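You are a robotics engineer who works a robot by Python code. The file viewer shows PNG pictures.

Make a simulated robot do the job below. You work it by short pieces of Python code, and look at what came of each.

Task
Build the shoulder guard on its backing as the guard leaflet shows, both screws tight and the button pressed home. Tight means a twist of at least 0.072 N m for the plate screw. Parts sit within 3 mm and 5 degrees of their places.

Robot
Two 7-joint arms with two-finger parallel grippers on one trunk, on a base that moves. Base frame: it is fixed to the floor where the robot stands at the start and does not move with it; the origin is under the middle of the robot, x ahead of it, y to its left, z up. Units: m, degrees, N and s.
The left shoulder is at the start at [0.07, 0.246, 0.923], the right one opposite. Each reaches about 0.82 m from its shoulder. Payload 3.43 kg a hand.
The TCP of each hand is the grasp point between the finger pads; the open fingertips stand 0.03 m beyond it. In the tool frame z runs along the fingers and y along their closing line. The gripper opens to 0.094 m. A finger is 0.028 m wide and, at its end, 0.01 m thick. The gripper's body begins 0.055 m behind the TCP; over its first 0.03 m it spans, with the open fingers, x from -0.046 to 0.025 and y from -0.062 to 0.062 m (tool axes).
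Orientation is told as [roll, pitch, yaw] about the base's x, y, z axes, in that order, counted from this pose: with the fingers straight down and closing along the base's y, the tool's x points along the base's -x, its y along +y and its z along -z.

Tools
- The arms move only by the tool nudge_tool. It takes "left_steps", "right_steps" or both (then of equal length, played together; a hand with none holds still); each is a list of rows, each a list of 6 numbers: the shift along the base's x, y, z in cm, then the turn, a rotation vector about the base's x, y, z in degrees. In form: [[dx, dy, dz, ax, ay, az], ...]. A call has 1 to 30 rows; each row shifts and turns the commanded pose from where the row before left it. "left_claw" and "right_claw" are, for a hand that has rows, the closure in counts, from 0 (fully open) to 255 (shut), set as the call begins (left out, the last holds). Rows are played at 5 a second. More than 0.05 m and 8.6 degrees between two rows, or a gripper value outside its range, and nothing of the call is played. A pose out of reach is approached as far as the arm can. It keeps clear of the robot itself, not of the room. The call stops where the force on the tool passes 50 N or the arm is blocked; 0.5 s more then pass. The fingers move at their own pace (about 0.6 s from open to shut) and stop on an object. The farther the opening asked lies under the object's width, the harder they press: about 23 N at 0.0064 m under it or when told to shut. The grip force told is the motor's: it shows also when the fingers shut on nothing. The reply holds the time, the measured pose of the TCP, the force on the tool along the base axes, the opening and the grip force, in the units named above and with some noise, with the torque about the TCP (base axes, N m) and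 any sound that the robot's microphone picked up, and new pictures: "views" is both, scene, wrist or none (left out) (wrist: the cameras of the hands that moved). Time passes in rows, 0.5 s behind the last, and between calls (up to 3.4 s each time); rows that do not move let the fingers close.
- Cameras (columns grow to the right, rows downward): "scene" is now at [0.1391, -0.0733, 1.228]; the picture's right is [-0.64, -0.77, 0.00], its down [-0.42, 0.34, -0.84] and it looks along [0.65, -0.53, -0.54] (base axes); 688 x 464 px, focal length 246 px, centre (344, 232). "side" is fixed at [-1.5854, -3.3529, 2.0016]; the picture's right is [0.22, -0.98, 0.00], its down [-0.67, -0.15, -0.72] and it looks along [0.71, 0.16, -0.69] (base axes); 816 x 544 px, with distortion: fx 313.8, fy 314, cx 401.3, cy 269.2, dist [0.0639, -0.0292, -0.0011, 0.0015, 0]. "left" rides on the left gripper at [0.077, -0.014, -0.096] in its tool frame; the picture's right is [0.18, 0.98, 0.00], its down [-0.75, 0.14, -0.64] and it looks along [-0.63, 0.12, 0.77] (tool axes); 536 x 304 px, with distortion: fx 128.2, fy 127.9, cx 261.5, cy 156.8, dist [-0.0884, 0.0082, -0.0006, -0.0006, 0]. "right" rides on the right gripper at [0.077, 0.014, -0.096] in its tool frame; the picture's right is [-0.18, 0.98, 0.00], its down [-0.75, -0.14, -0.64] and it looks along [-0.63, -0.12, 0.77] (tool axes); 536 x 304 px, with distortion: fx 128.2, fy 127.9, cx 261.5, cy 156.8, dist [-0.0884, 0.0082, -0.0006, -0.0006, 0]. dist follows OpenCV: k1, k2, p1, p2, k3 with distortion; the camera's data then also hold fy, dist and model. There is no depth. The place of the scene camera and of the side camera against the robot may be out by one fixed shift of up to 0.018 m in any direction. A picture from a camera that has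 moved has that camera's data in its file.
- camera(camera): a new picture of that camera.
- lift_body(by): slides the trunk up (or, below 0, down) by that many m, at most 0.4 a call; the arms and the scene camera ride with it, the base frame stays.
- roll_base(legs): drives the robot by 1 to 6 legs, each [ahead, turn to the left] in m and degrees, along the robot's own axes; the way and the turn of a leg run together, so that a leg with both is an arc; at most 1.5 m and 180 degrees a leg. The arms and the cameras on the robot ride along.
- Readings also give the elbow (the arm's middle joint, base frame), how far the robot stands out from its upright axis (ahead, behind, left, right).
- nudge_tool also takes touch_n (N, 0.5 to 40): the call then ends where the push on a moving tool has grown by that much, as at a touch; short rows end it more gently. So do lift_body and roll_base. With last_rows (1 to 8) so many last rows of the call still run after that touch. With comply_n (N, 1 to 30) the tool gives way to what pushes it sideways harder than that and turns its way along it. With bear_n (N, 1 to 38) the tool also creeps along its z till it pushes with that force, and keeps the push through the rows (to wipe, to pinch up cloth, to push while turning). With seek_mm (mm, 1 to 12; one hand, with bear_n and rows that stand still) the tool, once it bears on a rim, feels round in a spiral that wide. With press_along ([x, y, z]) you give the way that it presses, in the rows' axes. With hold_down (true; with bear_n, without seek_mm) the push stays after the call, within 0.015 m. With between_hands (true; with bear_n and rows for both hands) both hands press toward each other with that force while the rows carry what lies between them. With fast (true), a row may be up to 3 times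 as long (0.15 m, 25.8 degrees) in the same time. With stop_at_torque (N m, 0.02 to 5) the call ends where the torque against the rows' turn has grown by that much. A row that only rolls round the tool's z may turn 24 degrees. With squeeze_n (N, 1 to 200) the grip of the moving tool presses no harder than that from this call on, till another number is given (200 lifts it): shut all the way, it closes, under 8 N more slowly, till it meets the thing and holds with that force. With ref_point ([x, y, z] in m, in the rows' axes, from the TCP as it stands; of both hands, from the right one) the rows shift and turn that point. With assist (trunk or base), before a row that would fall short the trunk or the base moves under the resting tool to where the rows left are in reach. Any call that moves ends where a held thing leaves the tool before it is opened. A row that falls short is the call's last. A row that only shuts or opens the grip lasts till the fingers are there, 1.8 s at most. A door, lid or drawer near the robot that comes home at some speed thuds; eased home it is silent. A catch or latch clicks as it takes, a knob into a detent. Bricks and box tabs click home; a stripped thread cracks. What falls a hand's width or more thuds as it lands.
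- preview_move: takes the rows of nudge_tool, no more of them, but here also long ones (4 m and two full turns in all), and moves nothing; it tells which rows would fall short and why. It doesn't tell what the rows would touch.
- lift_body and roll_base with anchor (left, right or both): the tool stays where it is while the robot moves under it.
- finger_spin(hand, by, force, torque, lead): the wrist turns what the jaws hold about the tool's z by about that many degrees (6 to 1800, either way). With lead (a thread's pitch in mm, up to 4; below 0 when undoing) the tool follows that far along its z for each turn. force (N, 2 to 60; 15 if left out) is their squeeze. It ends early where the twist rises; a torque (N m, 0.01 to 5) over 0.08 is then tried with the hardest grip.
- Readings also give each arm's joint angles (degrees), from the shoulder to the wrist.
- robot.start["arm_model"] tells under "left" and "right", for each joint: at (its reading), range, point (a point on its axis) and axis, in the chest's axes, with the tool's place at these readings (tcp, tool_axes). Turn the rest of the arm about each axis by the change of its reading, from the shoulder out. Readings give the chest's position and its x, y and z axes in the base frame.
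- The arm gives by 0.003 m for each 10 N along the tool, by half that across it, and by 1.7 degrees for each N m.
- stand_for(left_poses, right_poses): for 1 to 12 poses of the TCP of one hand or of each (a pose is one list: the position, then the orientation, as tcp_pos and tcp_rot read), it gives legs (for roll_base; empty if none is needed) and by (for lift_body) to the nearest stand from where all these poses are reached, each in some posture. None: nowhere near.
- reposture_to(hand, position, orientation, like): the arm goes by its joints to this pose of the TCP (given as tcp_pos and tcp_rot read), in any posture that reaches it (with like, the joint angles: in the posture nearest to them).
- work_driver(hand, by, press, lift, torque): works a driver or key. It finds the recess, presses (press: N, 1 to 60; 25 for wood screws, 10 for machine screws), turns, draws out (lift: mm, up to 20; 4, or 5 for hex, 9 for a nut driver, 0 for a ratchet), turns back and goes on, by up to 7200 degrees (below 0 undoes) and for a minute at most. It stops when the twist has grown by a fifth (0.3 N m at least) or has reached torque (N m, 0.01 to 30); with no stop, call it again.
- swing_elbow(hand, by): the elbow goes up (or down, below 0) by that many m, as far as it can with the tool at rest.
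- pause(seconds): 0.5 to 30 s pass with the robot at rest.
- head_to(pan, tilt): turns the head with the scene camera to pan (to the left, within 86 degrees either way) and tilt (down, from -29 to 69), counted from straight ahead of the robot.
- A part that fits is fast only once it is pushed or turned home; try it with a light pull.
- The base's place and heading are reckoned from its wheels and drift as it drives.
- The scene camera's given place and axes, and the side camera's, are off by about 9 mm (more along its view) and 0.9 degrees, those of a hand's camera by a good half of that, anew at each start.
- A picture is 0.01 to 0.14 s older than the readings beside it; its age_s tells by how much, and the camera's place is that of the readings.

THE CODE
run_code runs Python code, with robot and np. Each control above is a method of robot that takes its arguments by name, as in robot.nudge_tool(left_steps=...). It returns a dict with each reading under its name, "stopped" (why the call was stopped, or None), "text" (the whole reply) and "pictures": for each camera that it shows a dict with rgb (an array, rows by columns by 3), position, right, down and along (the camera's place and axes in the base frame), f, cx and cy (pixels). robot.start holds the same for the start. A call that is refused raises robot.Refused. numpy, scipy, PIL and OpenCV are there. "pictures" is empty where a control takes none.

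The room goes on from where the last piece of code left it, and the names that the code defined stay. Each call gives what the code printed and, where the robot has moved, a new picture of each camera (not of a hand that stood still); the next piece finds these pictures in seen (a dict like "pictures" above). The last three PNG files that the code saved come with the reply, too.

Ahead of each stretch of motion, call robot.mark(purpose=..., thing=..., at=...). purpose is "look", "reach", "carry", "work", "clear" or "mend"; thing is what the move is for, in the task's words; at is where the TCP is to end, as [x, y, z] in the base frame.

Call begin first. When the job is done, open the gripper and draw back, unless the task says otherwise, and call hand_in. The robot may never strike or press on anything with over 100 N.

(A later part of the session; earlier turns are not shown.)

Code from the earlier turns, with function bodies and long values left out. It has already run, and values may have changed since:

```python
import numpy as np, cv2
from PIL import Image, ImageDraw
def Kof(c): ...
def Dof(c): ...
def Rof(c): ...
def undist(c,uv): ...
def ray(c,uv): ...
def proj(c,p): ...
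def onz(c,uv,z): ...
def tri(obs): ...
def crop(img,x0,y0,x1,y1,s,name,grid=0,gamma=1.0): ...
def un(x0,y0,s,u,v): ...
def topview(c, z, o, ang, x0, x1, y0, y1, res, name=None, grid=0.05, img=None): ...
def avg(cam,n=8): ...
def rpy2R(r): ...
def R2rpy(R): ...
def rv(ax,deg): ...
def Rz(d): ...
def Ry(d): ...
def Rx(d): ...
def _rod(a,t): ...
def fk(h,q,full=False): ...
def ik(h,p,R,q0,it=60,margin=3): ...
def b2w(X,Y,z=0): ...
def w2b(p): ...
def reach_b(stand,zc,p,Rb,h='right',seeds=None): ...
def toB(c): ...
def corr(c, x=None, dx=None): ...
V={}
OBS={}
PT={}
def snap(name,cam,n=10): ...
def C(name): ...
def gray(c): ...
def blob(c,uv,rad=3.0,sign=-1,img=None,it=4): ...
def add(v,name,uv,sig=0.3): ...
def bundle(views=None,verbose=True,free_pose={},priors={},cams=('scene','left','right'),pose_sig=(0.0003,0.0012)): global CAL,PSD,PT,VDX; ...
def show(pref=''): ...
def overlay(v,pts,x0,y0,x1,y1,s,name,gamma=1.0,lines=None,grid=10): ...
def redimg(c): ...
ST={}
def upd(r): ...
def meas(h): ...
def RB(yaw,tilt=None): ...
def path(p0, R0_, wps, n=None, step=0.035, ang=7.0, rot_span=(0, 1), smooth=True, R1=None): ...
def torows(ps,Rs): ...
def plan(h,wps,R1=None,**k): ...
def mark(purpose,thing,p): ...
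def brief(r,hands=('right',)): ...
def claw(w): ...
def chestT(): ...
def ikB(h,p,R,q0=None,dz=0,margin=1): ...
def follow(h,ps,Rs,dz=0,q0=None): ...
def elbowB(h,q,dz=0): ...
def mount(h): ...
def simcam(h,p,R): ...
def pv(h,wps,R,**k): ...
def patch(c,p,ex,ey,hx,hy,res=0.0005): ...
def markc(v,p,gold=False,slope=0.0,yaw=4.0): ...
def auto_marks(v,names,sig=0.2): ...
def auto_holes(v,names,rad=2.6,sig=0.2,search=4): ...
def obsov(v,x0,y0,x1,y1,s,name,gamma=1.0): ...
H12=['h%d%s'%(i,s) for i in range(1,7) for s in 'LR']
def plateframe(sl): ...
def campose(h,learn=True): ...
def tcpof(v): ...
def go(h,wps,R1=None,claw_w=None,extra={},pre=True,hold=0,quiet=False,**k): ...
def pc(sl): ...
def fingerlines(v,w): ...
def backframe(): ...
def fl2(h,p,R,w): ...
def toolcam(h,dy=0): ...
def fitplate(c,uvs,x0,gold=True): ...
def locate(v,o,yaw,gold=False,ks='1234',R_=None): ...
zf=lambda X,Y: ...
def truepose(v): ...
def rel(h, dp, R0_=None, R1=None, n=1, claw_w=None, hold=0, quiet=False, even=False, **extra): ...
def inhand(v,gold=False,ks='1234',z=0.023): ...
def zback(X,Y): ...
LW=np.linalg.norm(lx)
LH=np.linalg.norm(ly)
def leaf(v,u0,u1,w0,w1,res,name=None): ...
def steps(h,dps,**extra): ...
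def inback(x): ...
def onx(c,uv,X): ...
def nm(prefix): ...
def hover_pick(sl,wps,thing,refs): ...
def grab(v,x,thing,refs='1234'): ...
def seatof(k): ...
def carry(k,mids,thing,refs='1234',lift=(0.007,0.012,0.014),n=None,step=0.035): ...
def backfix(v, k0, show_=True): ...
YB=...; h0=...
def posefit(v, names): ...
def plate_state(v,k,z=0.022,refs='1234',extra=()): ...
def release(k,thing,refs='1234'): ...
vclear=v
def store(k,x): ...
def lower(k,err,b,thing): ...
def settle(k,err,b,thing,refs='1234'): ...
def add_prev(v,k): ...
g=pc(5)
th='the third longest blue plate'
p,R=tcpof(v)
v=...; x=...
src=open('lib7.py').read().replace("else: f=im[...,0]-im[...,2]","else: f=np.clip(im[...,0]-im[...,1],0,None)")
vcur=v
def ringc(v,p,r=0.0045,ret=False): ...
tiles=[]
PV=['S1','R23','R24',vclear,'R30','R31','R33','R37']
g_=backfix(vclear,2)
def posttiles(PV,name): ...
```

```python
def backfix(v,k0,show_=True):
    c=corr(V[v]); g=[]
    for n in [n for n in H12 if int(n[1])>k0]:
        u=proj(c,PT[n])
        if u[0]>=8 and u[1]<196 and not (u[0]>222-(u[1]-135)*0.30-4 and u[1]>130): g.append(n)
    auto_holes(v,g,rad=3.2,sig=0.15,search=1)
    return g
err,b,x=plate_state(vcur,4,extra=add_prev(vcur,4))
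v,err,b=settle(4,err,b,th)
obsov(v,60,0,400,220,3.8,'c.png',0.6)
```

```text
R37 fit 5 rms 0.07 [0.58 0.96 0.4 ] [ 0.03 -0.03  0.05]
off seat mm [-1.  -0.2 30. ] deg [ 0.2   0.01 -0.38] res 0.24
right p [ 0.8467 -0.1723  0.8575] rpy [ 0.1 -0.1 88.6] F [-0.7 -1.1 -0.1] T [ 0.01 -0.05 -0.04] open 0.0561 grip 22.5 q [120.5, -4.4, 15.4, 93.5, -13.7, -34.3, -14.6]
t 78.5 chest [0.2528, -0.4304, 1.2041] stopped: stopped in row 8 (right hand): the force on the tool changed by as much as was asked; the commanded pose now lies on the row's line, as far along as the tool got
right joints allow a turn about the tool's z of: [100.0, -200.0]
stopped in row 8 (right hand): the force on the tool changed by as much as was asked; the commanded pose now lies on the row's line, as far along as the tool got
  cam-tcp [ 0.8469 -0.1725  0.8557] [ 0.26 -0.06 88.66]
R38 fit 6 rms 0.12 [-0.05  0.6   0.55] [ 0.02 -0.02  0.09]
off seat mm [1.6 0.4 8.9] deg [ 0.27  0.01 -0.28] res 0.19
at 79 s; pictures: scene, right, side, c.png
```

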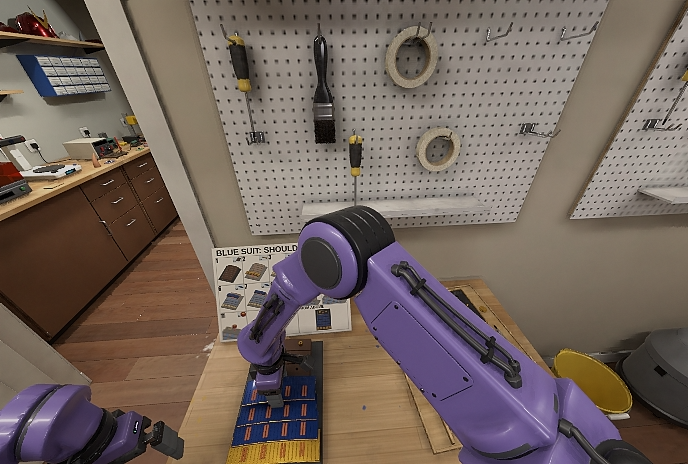

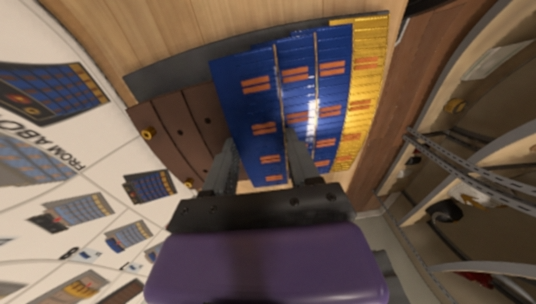

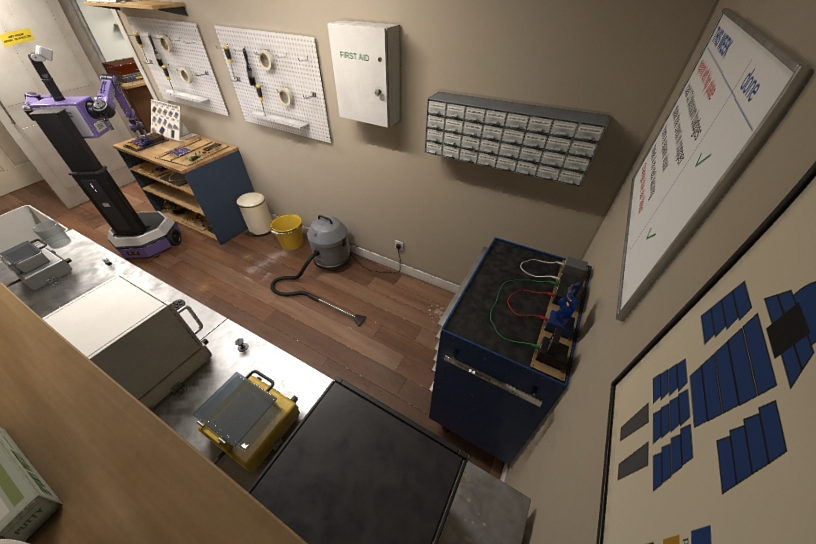

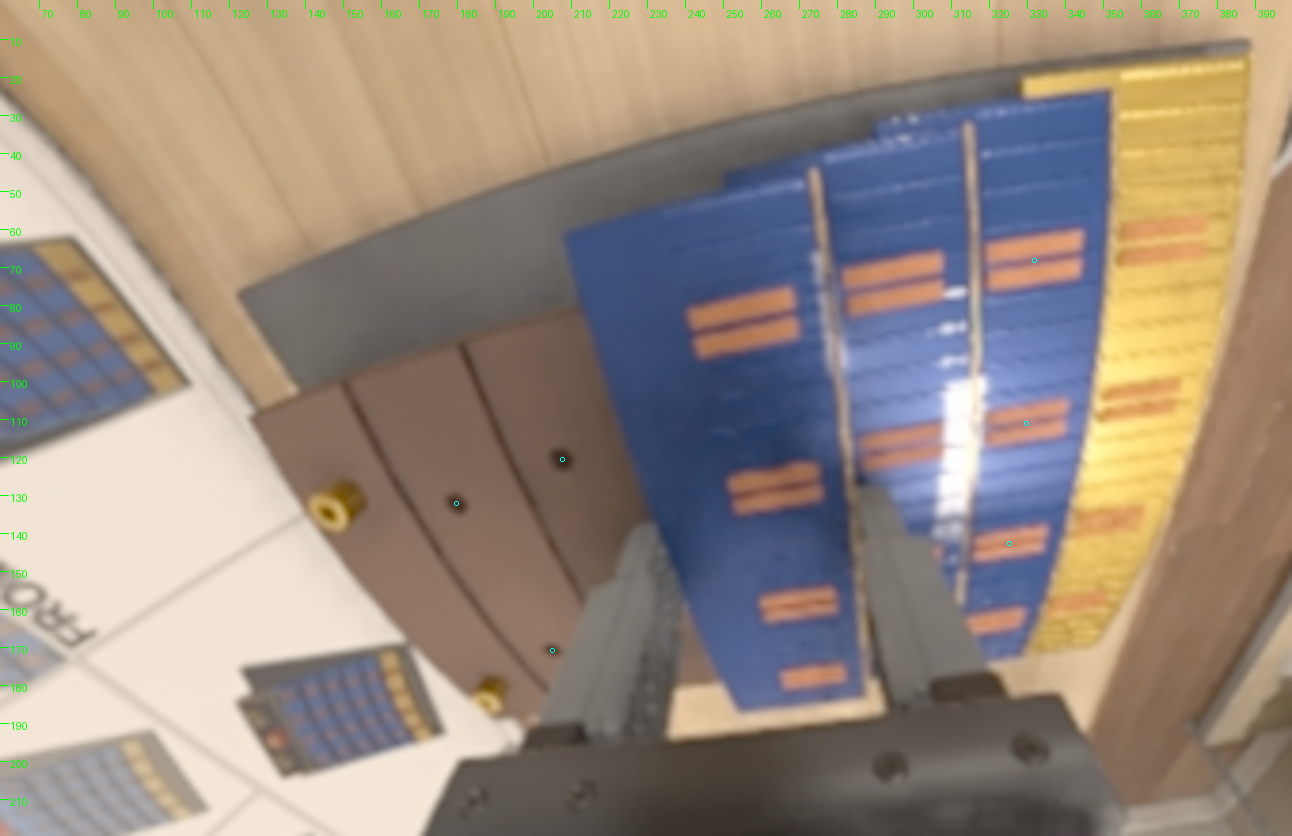

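```python
def trim(k,err,b,thing,refs='1234',tries=3):
    for i in range(tries):
        d=Rz(YB)@np.r_[-(err[:2]-[0.0001,0.0001])*0.9,0]
        steps('right',[np.r_[d[:2],0.0002 if i==0 else 0,0,0,-b[2]*0.8]])
        v=nm('R'); snap(v,'right'); err,b,x=plate_state(v,k,refs=refs,extra=add_prev(v,k))
        if abs(err[0])<0.0006 and abs(err[1])<0.0008 and abs(b[2])<0.45 and err[2]<0.0105:
            v,err,b=release(k,thing,refs)
            err,b,x=plate_state(v,k,z=0.031,refs=refs,extra=add_prev(v,k))
            if abs(err[2])<0.0012: store(k,x)
            break
    return v,err,b
v,err,b=trim(4,err,b,th,tries=2)
```

```text
right p [ 0.8454 -0.1728  0.8563] rpy [ 0.1  0.  89.1] F [ 0.4 -0.3 -0.2] T [ 0.03 -0.05 -0.03] open 0.0561 grip 23.0 q [120.7, -4.6, 15.5, 94.0, -14.0, -33.9, -14.8]
t 79.2 chest [0.2529, -0.4304, 1.2041] stopped: None
right joints allow a turn about the tool's z of: [90.0, -200.0]
  cam-tcp [ 0.8442 -0.1721  0.8562] [ 0.06  0.03 89.07]
R39 fit 5 rms 0.12 [ 0.56 -0.17  0.05] [-0.01 -0.04  0.11]
off seat mm [-0.2 -0.1  8.9] deg [0.15 0.01 0.16] res 0.18
right p [ 0.8452 -0.1717  0.8576] rpy [ 0.1  0.  89.1] F [ 0.1 -0.4  0.2] T [ 0.01 -0.05 -0.05] open 0.061 grip 0.0 q [120.8, -4.5, 15.5, 94.1, -14.0, -33.9, -14.8]
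t 79.7 chest [0.2529, -0.4304, 1.2041] stopped: None
right joints allow a turn about the tool's z of: [90.0, -200.0]
  cam-tcp [ 0.8448 -0.1716  0.8568] [ 0.17  0.07 89.03]
R40 fit 3 rms 0.09 [ 0.04 -0.43  0.47] [-0.01 -0.01  0.02]
off seat mm [ 0.8  0.5 -0. ] deg [ 0.26  0.   -0.42] res 0.15
R40 fit 5 rms 0.13 [ 0.14 -0.56  0.3 ] [-0.01 -0.04  0.11]
off seat mm [ 0.8  0.4 -0.2] deg [ 0.26  0.   -0.34] res 0.15
at 80 s; pictures: scene, right, side, a.png, b.png
```

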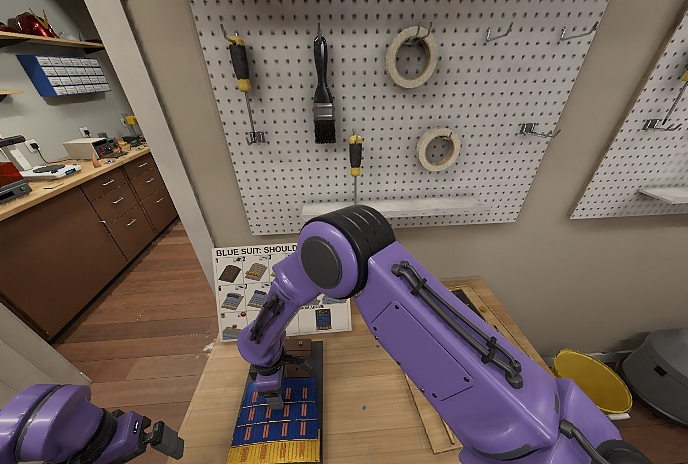

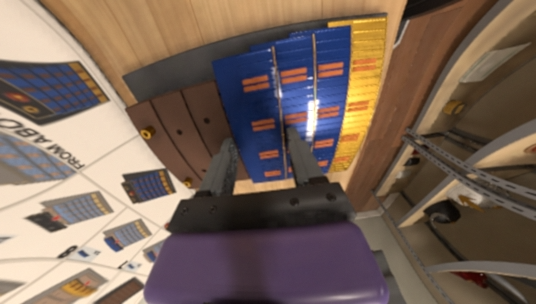

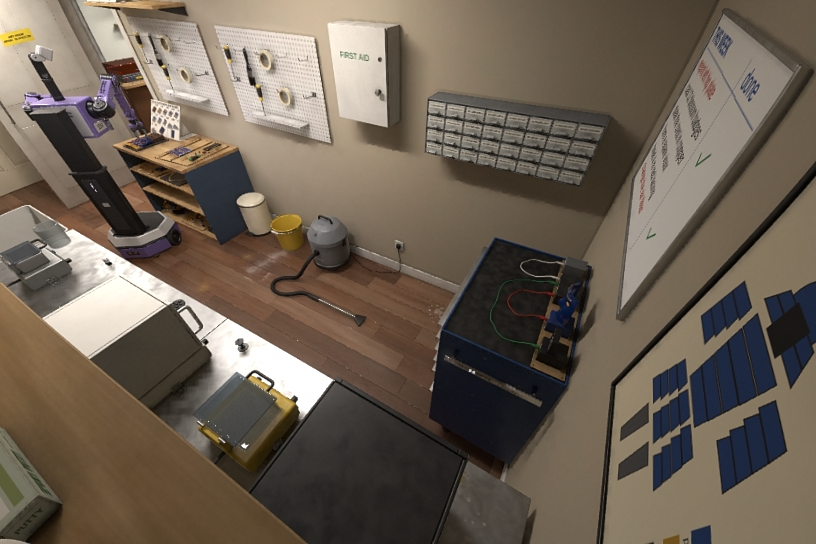

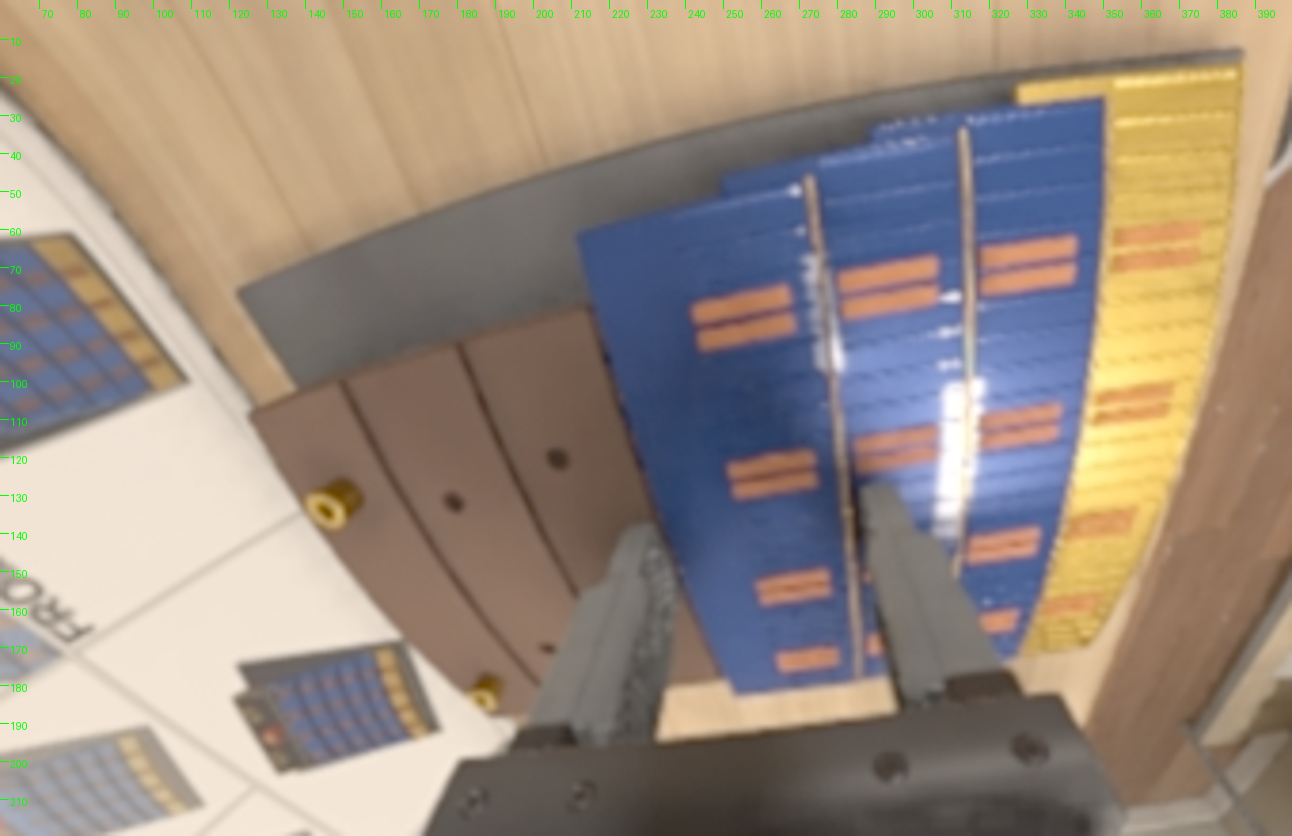

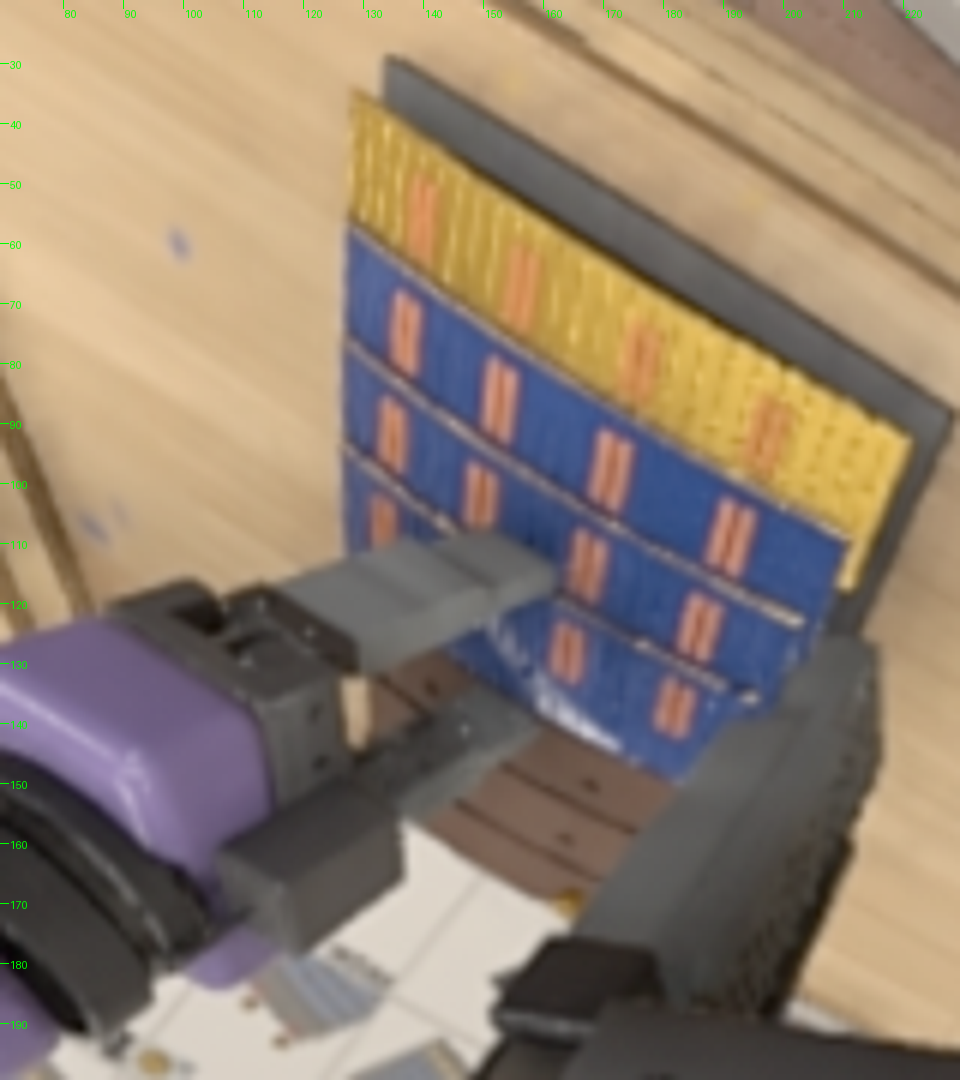

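```python
def holec(v,p,rad=0.0028):
    c=C(v) if isinstance(v,str) else v; p=np.array(p,float)
    for it in range(6):
        im,A,B,ok=patch(c,p,np.array([1.,0,0]),np.array([0,1.,0]),0.006,0.006,0.0002)
        g=im[...,0]*.5+im[...,1]*.5; d=np.hypot(A,B); ring=np.median(g[(d>0.003)&(d<0.004)])
        w=np.clip(ring-g,0,None)*np.clip((rad-d)/0.0006+.5,0,1); w=np.clip(w-0.3*w.max(),0,None)
        if w.sum()<=0: break
        p=p+np.array([(w*A).sum(),(w*B).sum(),0])/w.sum()
    return proj(c,p)
PT['pR']=np.array([0.9652,-0.2182,0.8374]); PT['pL']=np.array([0.9673,-0.1322,0.8374])
for it in range(2):
    for n,vs in (('pR',['S1','R23','R30','R31','R33','R37','R38','R40']),('pL',['S1','R37','R38','R40'])):
        ob=[(C(w),holec(w,PT[n])) for w in vs]; PT[n],e=tri(ob); print(n,PT[n],Rz(-YB)@(PT[n]-h0),e)
posttiles(['S1','R23','R30','R33','R37','R38','R39','R40'],'c.png')
p,R=campose('right'); g=pc(2); th='the fourth longest blue plate'
v,x=hover_pick(2,[p+[0,0,0.03],[0.85,-0.47,0.882],g+[0.003,0.02,0.066]],th,'1234')
vs2=v
p,R=tcpof(v)
if np.abs((x[:3]-p)[:2]).max()<0.004 and abs(x[2]-0.8083)<0.002 and grab(v,x,th):
    v=carry(5,[[0.85,-0.47,0.884],[0.88,-0.29,0.893]],th)
    o,Ro=inhand(v)
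    err,b,x=plate_state(v,5,extra=add_prev(v,5))
    obsov(v,60,0,400,220,3.8,'b.png',0.6)
```

```text
pR [ 0.9615 -0.2189  0.8404] [ 0.2093 -0.0429  0.0321] [array([-0.2, -0.1]), array([-0.1,  0.1]), array([-0.2, -0. ]), array([ 0.1, -0.1]), array([0.1, 0. ]), array([-0. , -0.1]), array([ 0.1, -0.1]), array([-0. , -0.1])]
pL [ 0.9656 -0.1324  0.8392] [0.2112 0.0437 0.0308] [array([-0. , -0.1]), array([ 0.2, -0.2]), array([-0.1, -0.2]), array([-0. ,  0.2])]
pR [ 0.9615 -0.2189  0.8404] [ 0.2093 -0.0429  0.0321] [array([-0.2, -0.1]), array([-0.1,  0.1]), array([-0.2, -0. ]), array([ 0.1, -0.1]), array([0.1, 0. ]), array([-0. , -0.1]), array([ 0.1, -0.1]), array([-0. , -0.1])]
pL [ 0.9656 -0.1324  0.8392] [0.2112 0.0437 0.0309] [array([-0. , -0.1]), array([ 0.2, -0.2]), array([-0.1, -0.2]), array([-0. ,  0.2])]
right p [ 0.8237 -0.6308  0.8483] rpy [ 0.  -0.4 94.1] F [-0.2  0.1  0.5] T [-0.02  0.03  0.01] open 0.0628 grip 0.0 q [155.7, 44.8, -48.8, 126.5, -53.1, -8.7, -65.1]
t 83.1 chest [0.2528, -0.43, 1.2034] stopped: None
right joints allow a turn about the tool's z of: [350.0, -130.0]
  cam-tcp [ 0.8237 -0.6303  0.849 ] [-0.04 -0.4  94.08] err mm [ 0.2 -0.6  0.9]
R42 plate [ 0.8238 -0.6288  0.8089] [ 0.2024 -0.002   4.2117] [ 0.11  0.04 -0.17 -0.09  0.06  0.08  0.01 -0.02 -0.  ] rel mm [  0.1   1.5 -40.1]
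right p [ 0.8239 -0.6304  0.83  ] rpy [ 0.   0.2 94.5] F [-0.3  0.5 -0.4] T [ 0.02 -0.01  0.01] open 0.0628 grip 0.1 q [147.8, 44.9, -44.6, 124.7, -54.4, -4.5, -63.9]
t 84.4 chest [0.2531, -0.4301, 1.2034] stopped: None
right joints allow a turn about the tool's z of: [360.0, -140.0]
  cam-tcp [ 0.8234 -0.6294  0.8302] [ 0.1   0.25 94.6 ]
right p [ 0.8224 -0.6297  0.8313] rpy [ 0.   0.2 94.5] F [ 0.4 -0.3 -0.6] T [ 0.01 -0.02  0.  ] open 0.0561 grip 22.5 q [147.6, 44.7, -44.5, 124.8, -54.5, -4.1, -63.9]
t 84.9 chest [0.253, -0.43, 1.2033] stopped: None
right joints allow a turn about the tool's z of: [360.0, -140.0]
  cam-tcp [ 0.8227 -0.6297  0.8314] [ 0.12  0.23 94.6 ]
in hand mm [-0.33  0.62 21.7 ] rot [ 0.4  -0.12 -0.11] res [-0.13  0.09  0.08 -0.15  0.13  0.07 -0.09 -0.01  0.01]
right p [ 0.8808 -0.1737  0.8794] rpy [ 0.  -0.1 88.7] F [-0.5 -0.5 -0.9] T [0.02 0.02 0.  ] open 0.0561 grip 23.0 q [121.3, -0.3, 15.6, 89.7, -12.9, -40.4, -16.6]
t 89.4 chest [0.253, -0.4297, 1.2034] stopped: None
right joints allow a turn about the tool's z of: [120.0, -190.0]
in hand mm [-0.21  0.65 21.72] rot [ 0.4   0.01 -0.18] res [-0.1   0.09 -0.04 -0.15  0.28  0.06 -0.15  0.    0.01]
R44 fit 6 rms 0.11 [ 0.43 -0.71  0.09] [-0.03 -0.03  0.02]
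off seat mm [ 0.4  0.9 29.9] deg [ 0.42  0.01 -0.01] res 0.28
at 89 s; pictures: scene, right, side, c.png, a.png, b.png
```

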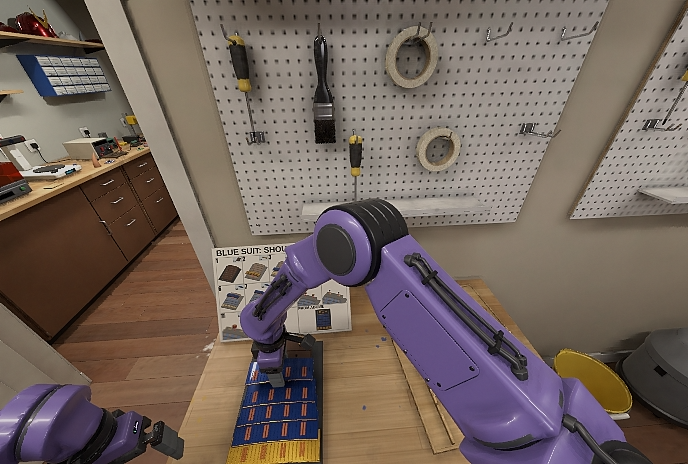

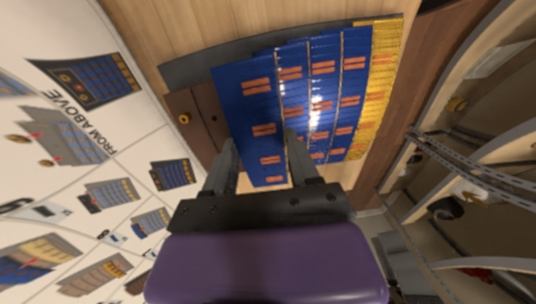

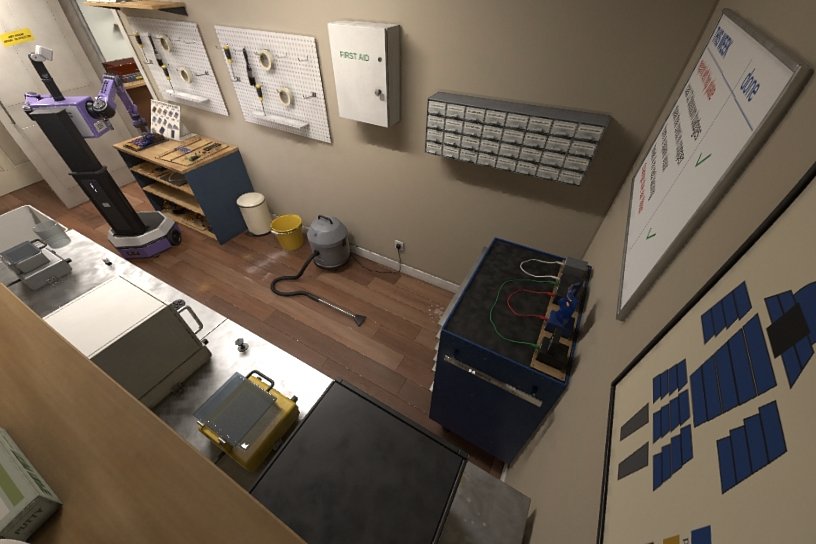

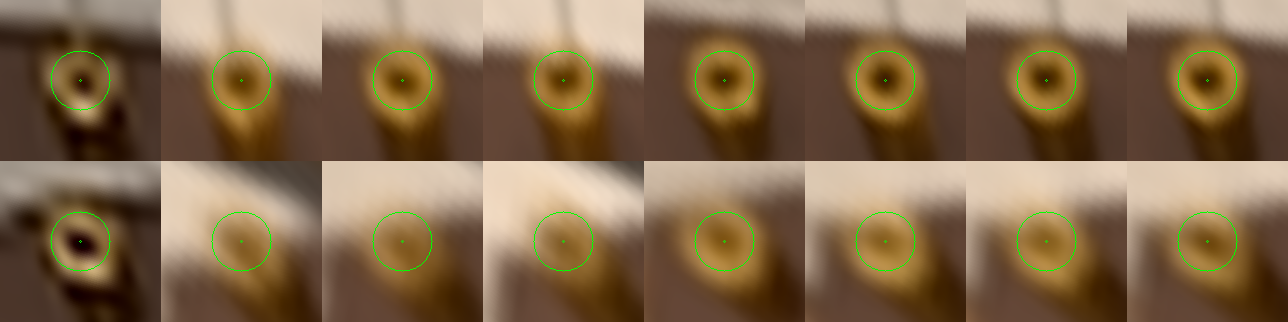

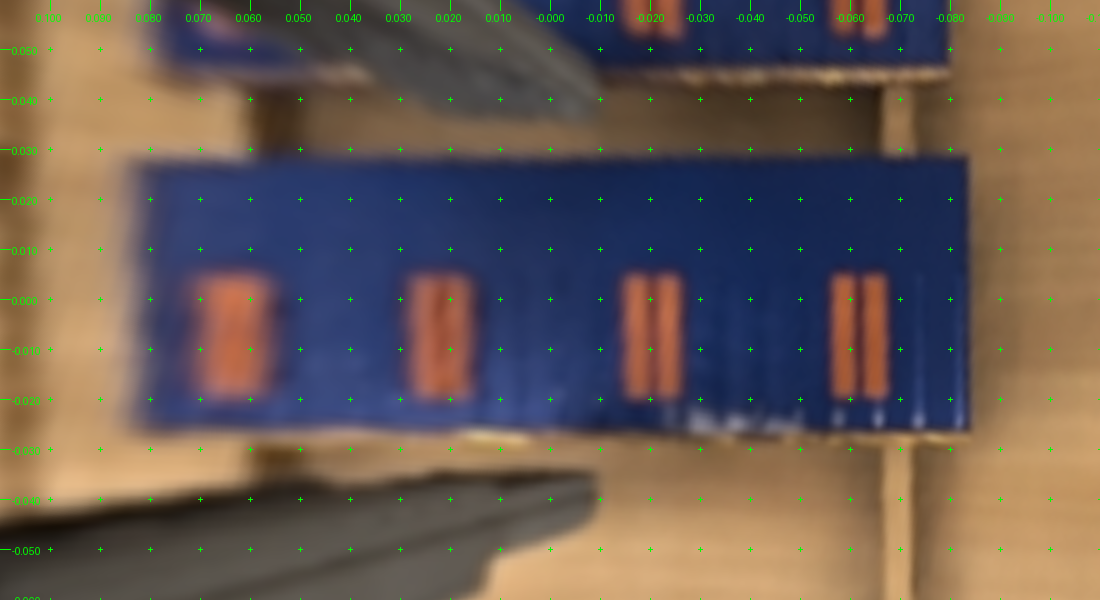

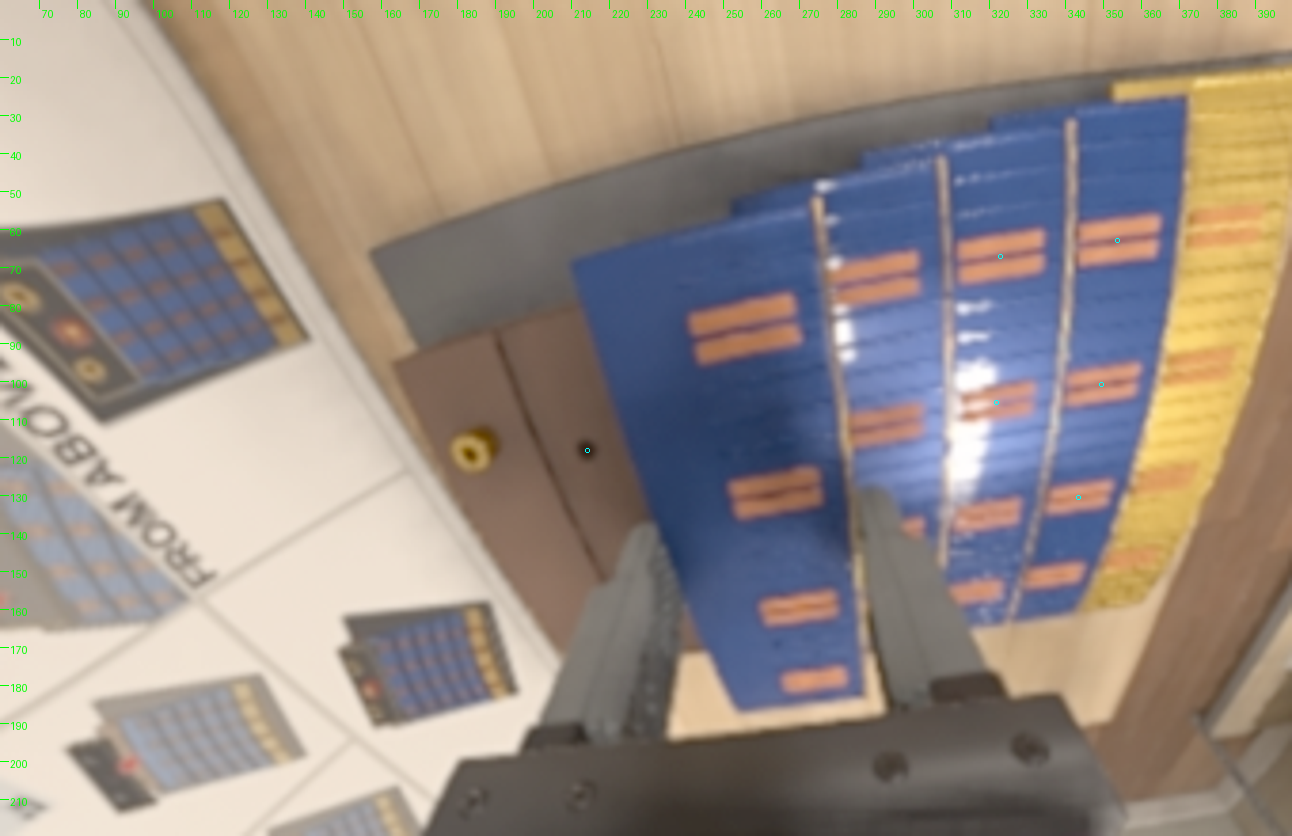

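```python
_ap=add_prev
def add_prev(v,k):
    ex=_ap(v,k); add(v,'pR',holec(corr(V[v]),PT['pR']),0.2); return ex+['pR']
err,b,x=plate_state(v,5,extra=add_prev(v,5))
v,err,b=settle(5,err+[0.0004,0,0],b,th)
if err[2]>0.005 and ST['right_grasp_force']>10: v,err,b=trim(5,err,b,th,tries=2)
```

```text
R44 fit 7 rms 0.15 [ 0.37 -0.69 -0.17] [-0.03 -0.01  0.01]
off seat mm [ 0.3  0.9 29.6] deg [ 0.42  0.01 -0.02] res 0.28
right p [ 0.8818 -0.174   0.8604] rpy [ 0.  -0.1 88.7] F [-0.1 -0.4  0.4] T [-0.02 -0.06 -0.03] open 0.0561 grip 23.2 q [118.3, -1.0, 14.9, 88.1, -13.7, -38.4, -16.9]
t 91.4 chest [0.2528, -0.4299, 1.2033] stopped: stopped in row 7 (right hand): the force on the tool changed by as much as was asked; the commanded pose now lies on the row's line, as far along as the tool got
right joints allow a turn about the tool's z of: [120.0, -190.0]
stopped in row 7 (right hand): the force on the tool changed by as much as was asked; the commanded pose now lies on the row's line, as far along as the tool got
  cam-tcp [ 0.8806 -0.1749  0.8591] [ 0.02 -0.02 88.74]
R45 fit 7 rms 0.15 [0.4  0.99 0.13] [ 0.03 -0.02  0.02]
off seat mm [0.  0.4 9.2] deg [ 0.44  0.01 -0.01] res 0.27
right p [ 0.8813 -0.1751  0.8599] rpy [-0.1 -0.1 88.7] F [-0.4  1.3  0.5] T [ 0.06 -0.06  0.04] open 0.0611 grip 0.1 q [118.4, -1.0, 14.9, 88.3, -13.8, -38.3, -17.0]
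t 91.9 chest [0.253, -0.4298, 1.2034] stopped: None
right joints allow a turn about the tool's z of: [120.0, -190.0]
  cam-tcp [ 0.881  -0.1762  0.8588] [-0.13 -0.02 88.79]
R46 fit 1 rms 0.05 [0.02 1.81 0.42] [ 0.04 -0.01  0.02]
off seat mm [0.6 0.4 0. ] deg [0.23 0.01 0.28] res 0.3
R46 fit 1 rms 0.05 [0.01 1.84 0.41] [ 0.04 -0.01  0.02]
off seat mm [0.6 0.4 0. ] deg [0.23 0.01 0.28] res 0.3
at 92 s; pictures: scene, right, side, a.png, b.png
```

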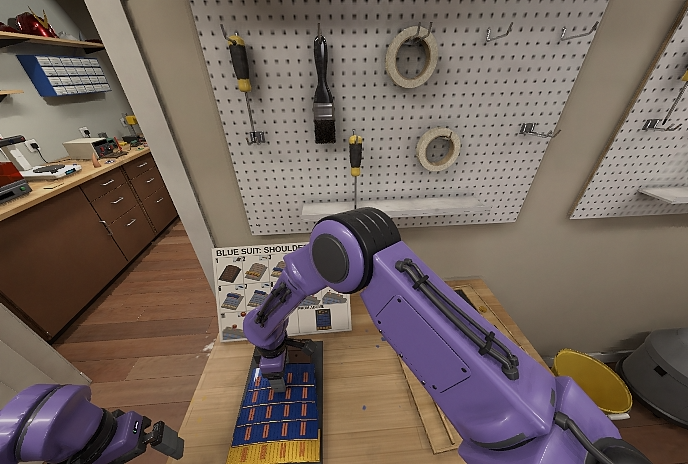

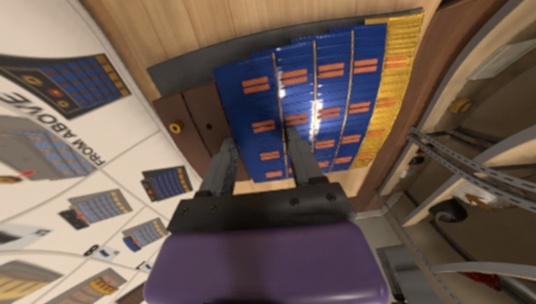

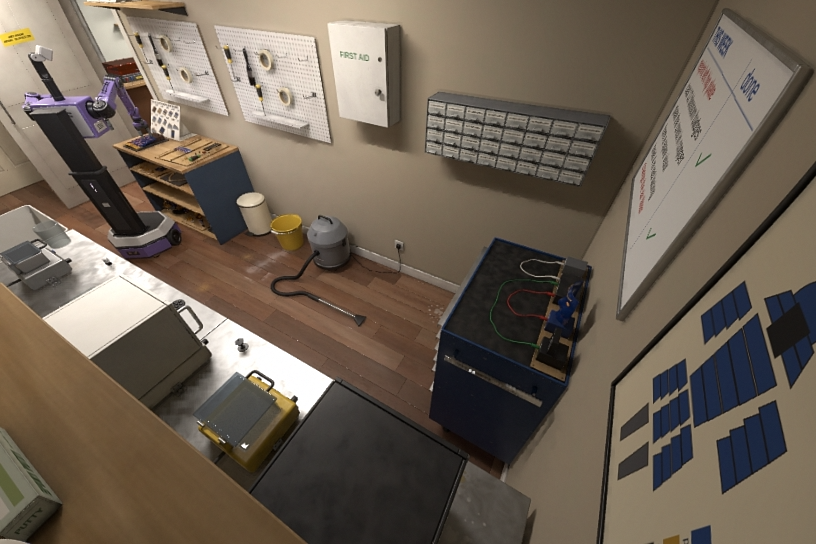

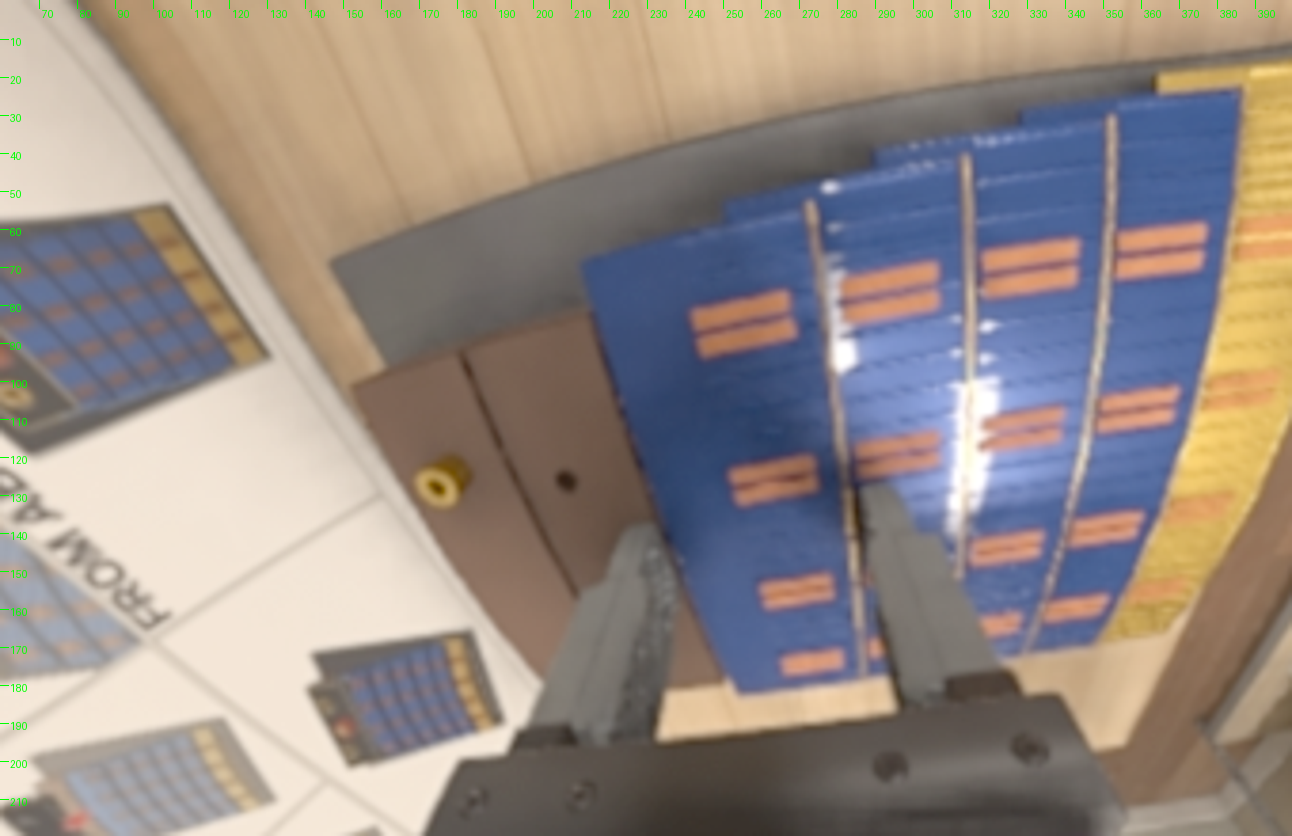

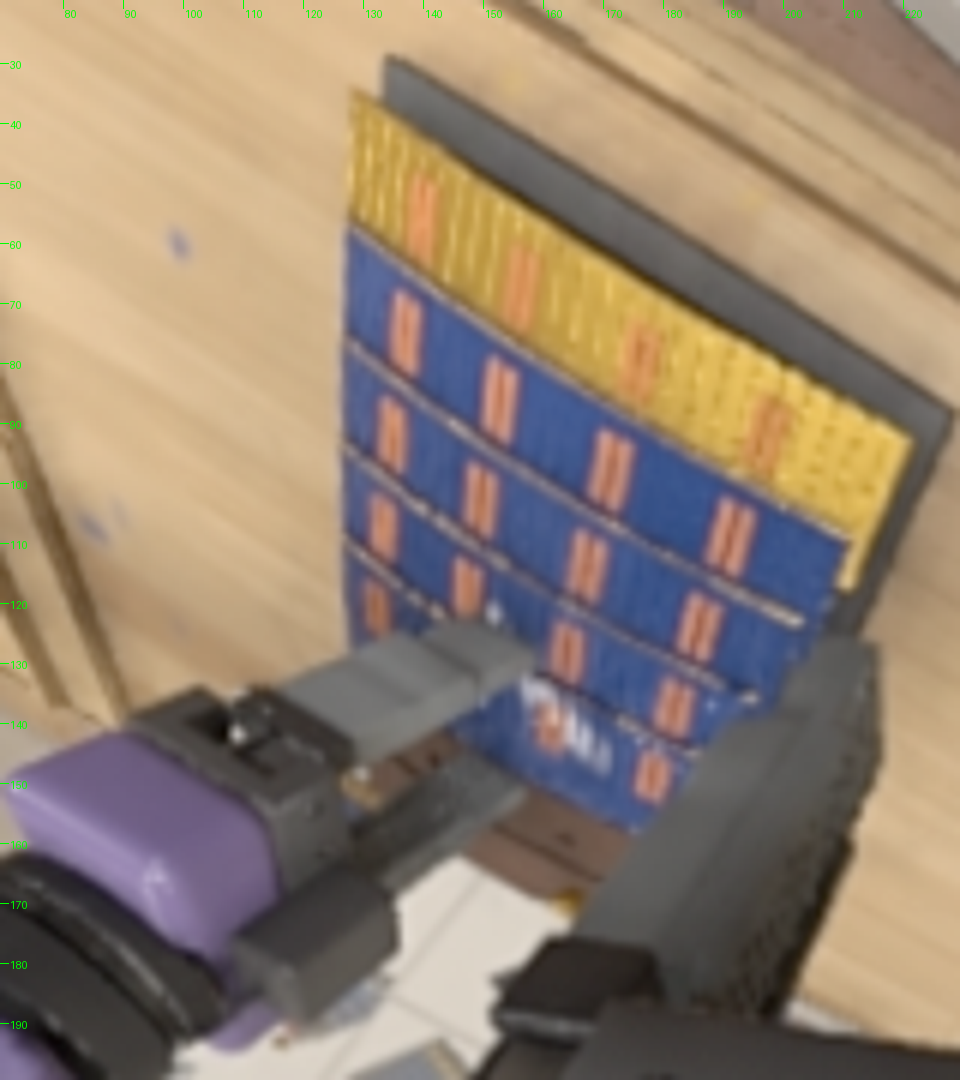

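```python
err,b,x=plate_state(v,5,z=0.031,extra=add_prev(v,5)); store(5,x)
p,R=campose('right'); g=pc(3); th='the shortest blue plate'
v,x=hover_pick(3,[p+[0,0,0.03],g+[0.0,0.025,0.068]],th,'1234')
vs3=v
p,R=tcpof(v)
if np.abs((x[:3]-p)[:2]).max()<0.004 and abs(x[2]-0.8083)<0.002 and grab(v,x,th):
    v=carry(6,[[0.90,-0.47,0.888],[0.912,-0.29,0.896]],th)
    o,Ro=inhand(v)
    err,b,x=plate_state(v,6,extra=add_prev(v,6))
    obsov(v,60,0,400,220,3.8,'b.png',0.6)
leaf(v,0,LW,0,LH,0.00033,'c.png')
```

```text
R46 fit 3 rms 0.07 [-0.12  1.73  0.57] [0.04 0.   0.04]
off seat mm [0.4 0.3 0.2] deg [0.23 0.01 0.3 ] res 0.3
right p [ 0.8934 -0.6237  0.85  ] rpy [-0.1 -0.1 94. ] F [-0.8  0.3  0. ] T [0.04 0.01 0.02] open 0.0632 grip 0.1 q [154.7, 49.8, -40.0, 114.1, -43.6, -22.5, -66.3]
t 95.3 chest [0.2527, -0.4301, 1.2034] stopped: None
right joints allow a turn about the tool's z of: [330.0, -120.0]
  cam-tcp [ 0.8937 -0.624   0.8496] [-0.02 -0.04 94.06] err mm [-1.6  0.1  1.3]
R48 plate [ 0.8954 -0.6244  0.8074] [ 0.4255 -0.004   4.2627] [ 0.15  0.05 -0.17 -0.13 -0.04  0.13  0.06 -0.04 -0.01] rel mm [  1.7  -0.4 -42.2]
right p [ 0.8967 -0.6238  0.8311] rpy [-0.1 -0.1 94. ] F [ 0.1 -0.2  0.4] T [ 0.02 -0.04 -0.03] open 0.0632 grip 0.0 q [149.5, 51.8, -36.9, 111.6, -45.2, -20.6, -65.6]
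t 96.7 chest [0.2531, -0.4302, 1.2034] stopped: None
right joints allow a turn about the tool's z of: [330.0, -120.0]
  cam-tcp [ 0.8954 -0.6241  0.8305] [-0.06  0.   94.12]
right p [ 0.8968 -0.6238  0.8309] rpy [-0.1  0.  94.1] F [-0.  -0.2 -0.2] T [-0.01  0.01  0.02] open 0.056 grip 23.4 q [149.4, 51.8, -36.9, 111.6, -45.2, -20.6, -65.6]
t 97.2 chest [0.253, -0.4301, 1.2034] stopped: None
right joints allow a turn about the tool's z of: [330.0, -120.0]
  cam-tcp [ 0.8955 -0.6242  0.8304] [-0.04  0.03 94.13]
in hand mm [-0.24  0.62 22.11] rot [0.23 0.04 0.21] res [-0.08  0.09  0.02 -0.16  0.14  0.08 -0.08 -0.01  0.01]
right p [ 0.9167 -0.1728  0.8833] rpy [ 0.1  0.4 88.7] F [-0.1 -0.5 -0.3] T [-0.02 -0.02  0.  ] open 0.056 grip 23.1 q [118.6, 0.0, 13.1, 82.1, -7.0, -45.3, -22.1]
t 101.8 chest [0.253, -0.4299, 1.2035] stopped: None
right joints allow a turn about the tool's z of: [140.0, -180.0]
in hand mm [-0.13  0.58 22.14] rot [ 0.31 -0.12  0.09] res [-0.06  0.09 -0.06 -0.15  0.24  0.07 -0.12 -0.    0.01]
R50 fit 6 rms 0.24 [ 0.42 -1.   -1.12] [-0.04 -0.    0.02]
off seat mm [ 0.1  2.1 28.9] deg [0.11 0.01 0.32] res 0.24
at 102 s; pictures: scene, right, side, a.png, b.png, c.png
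```

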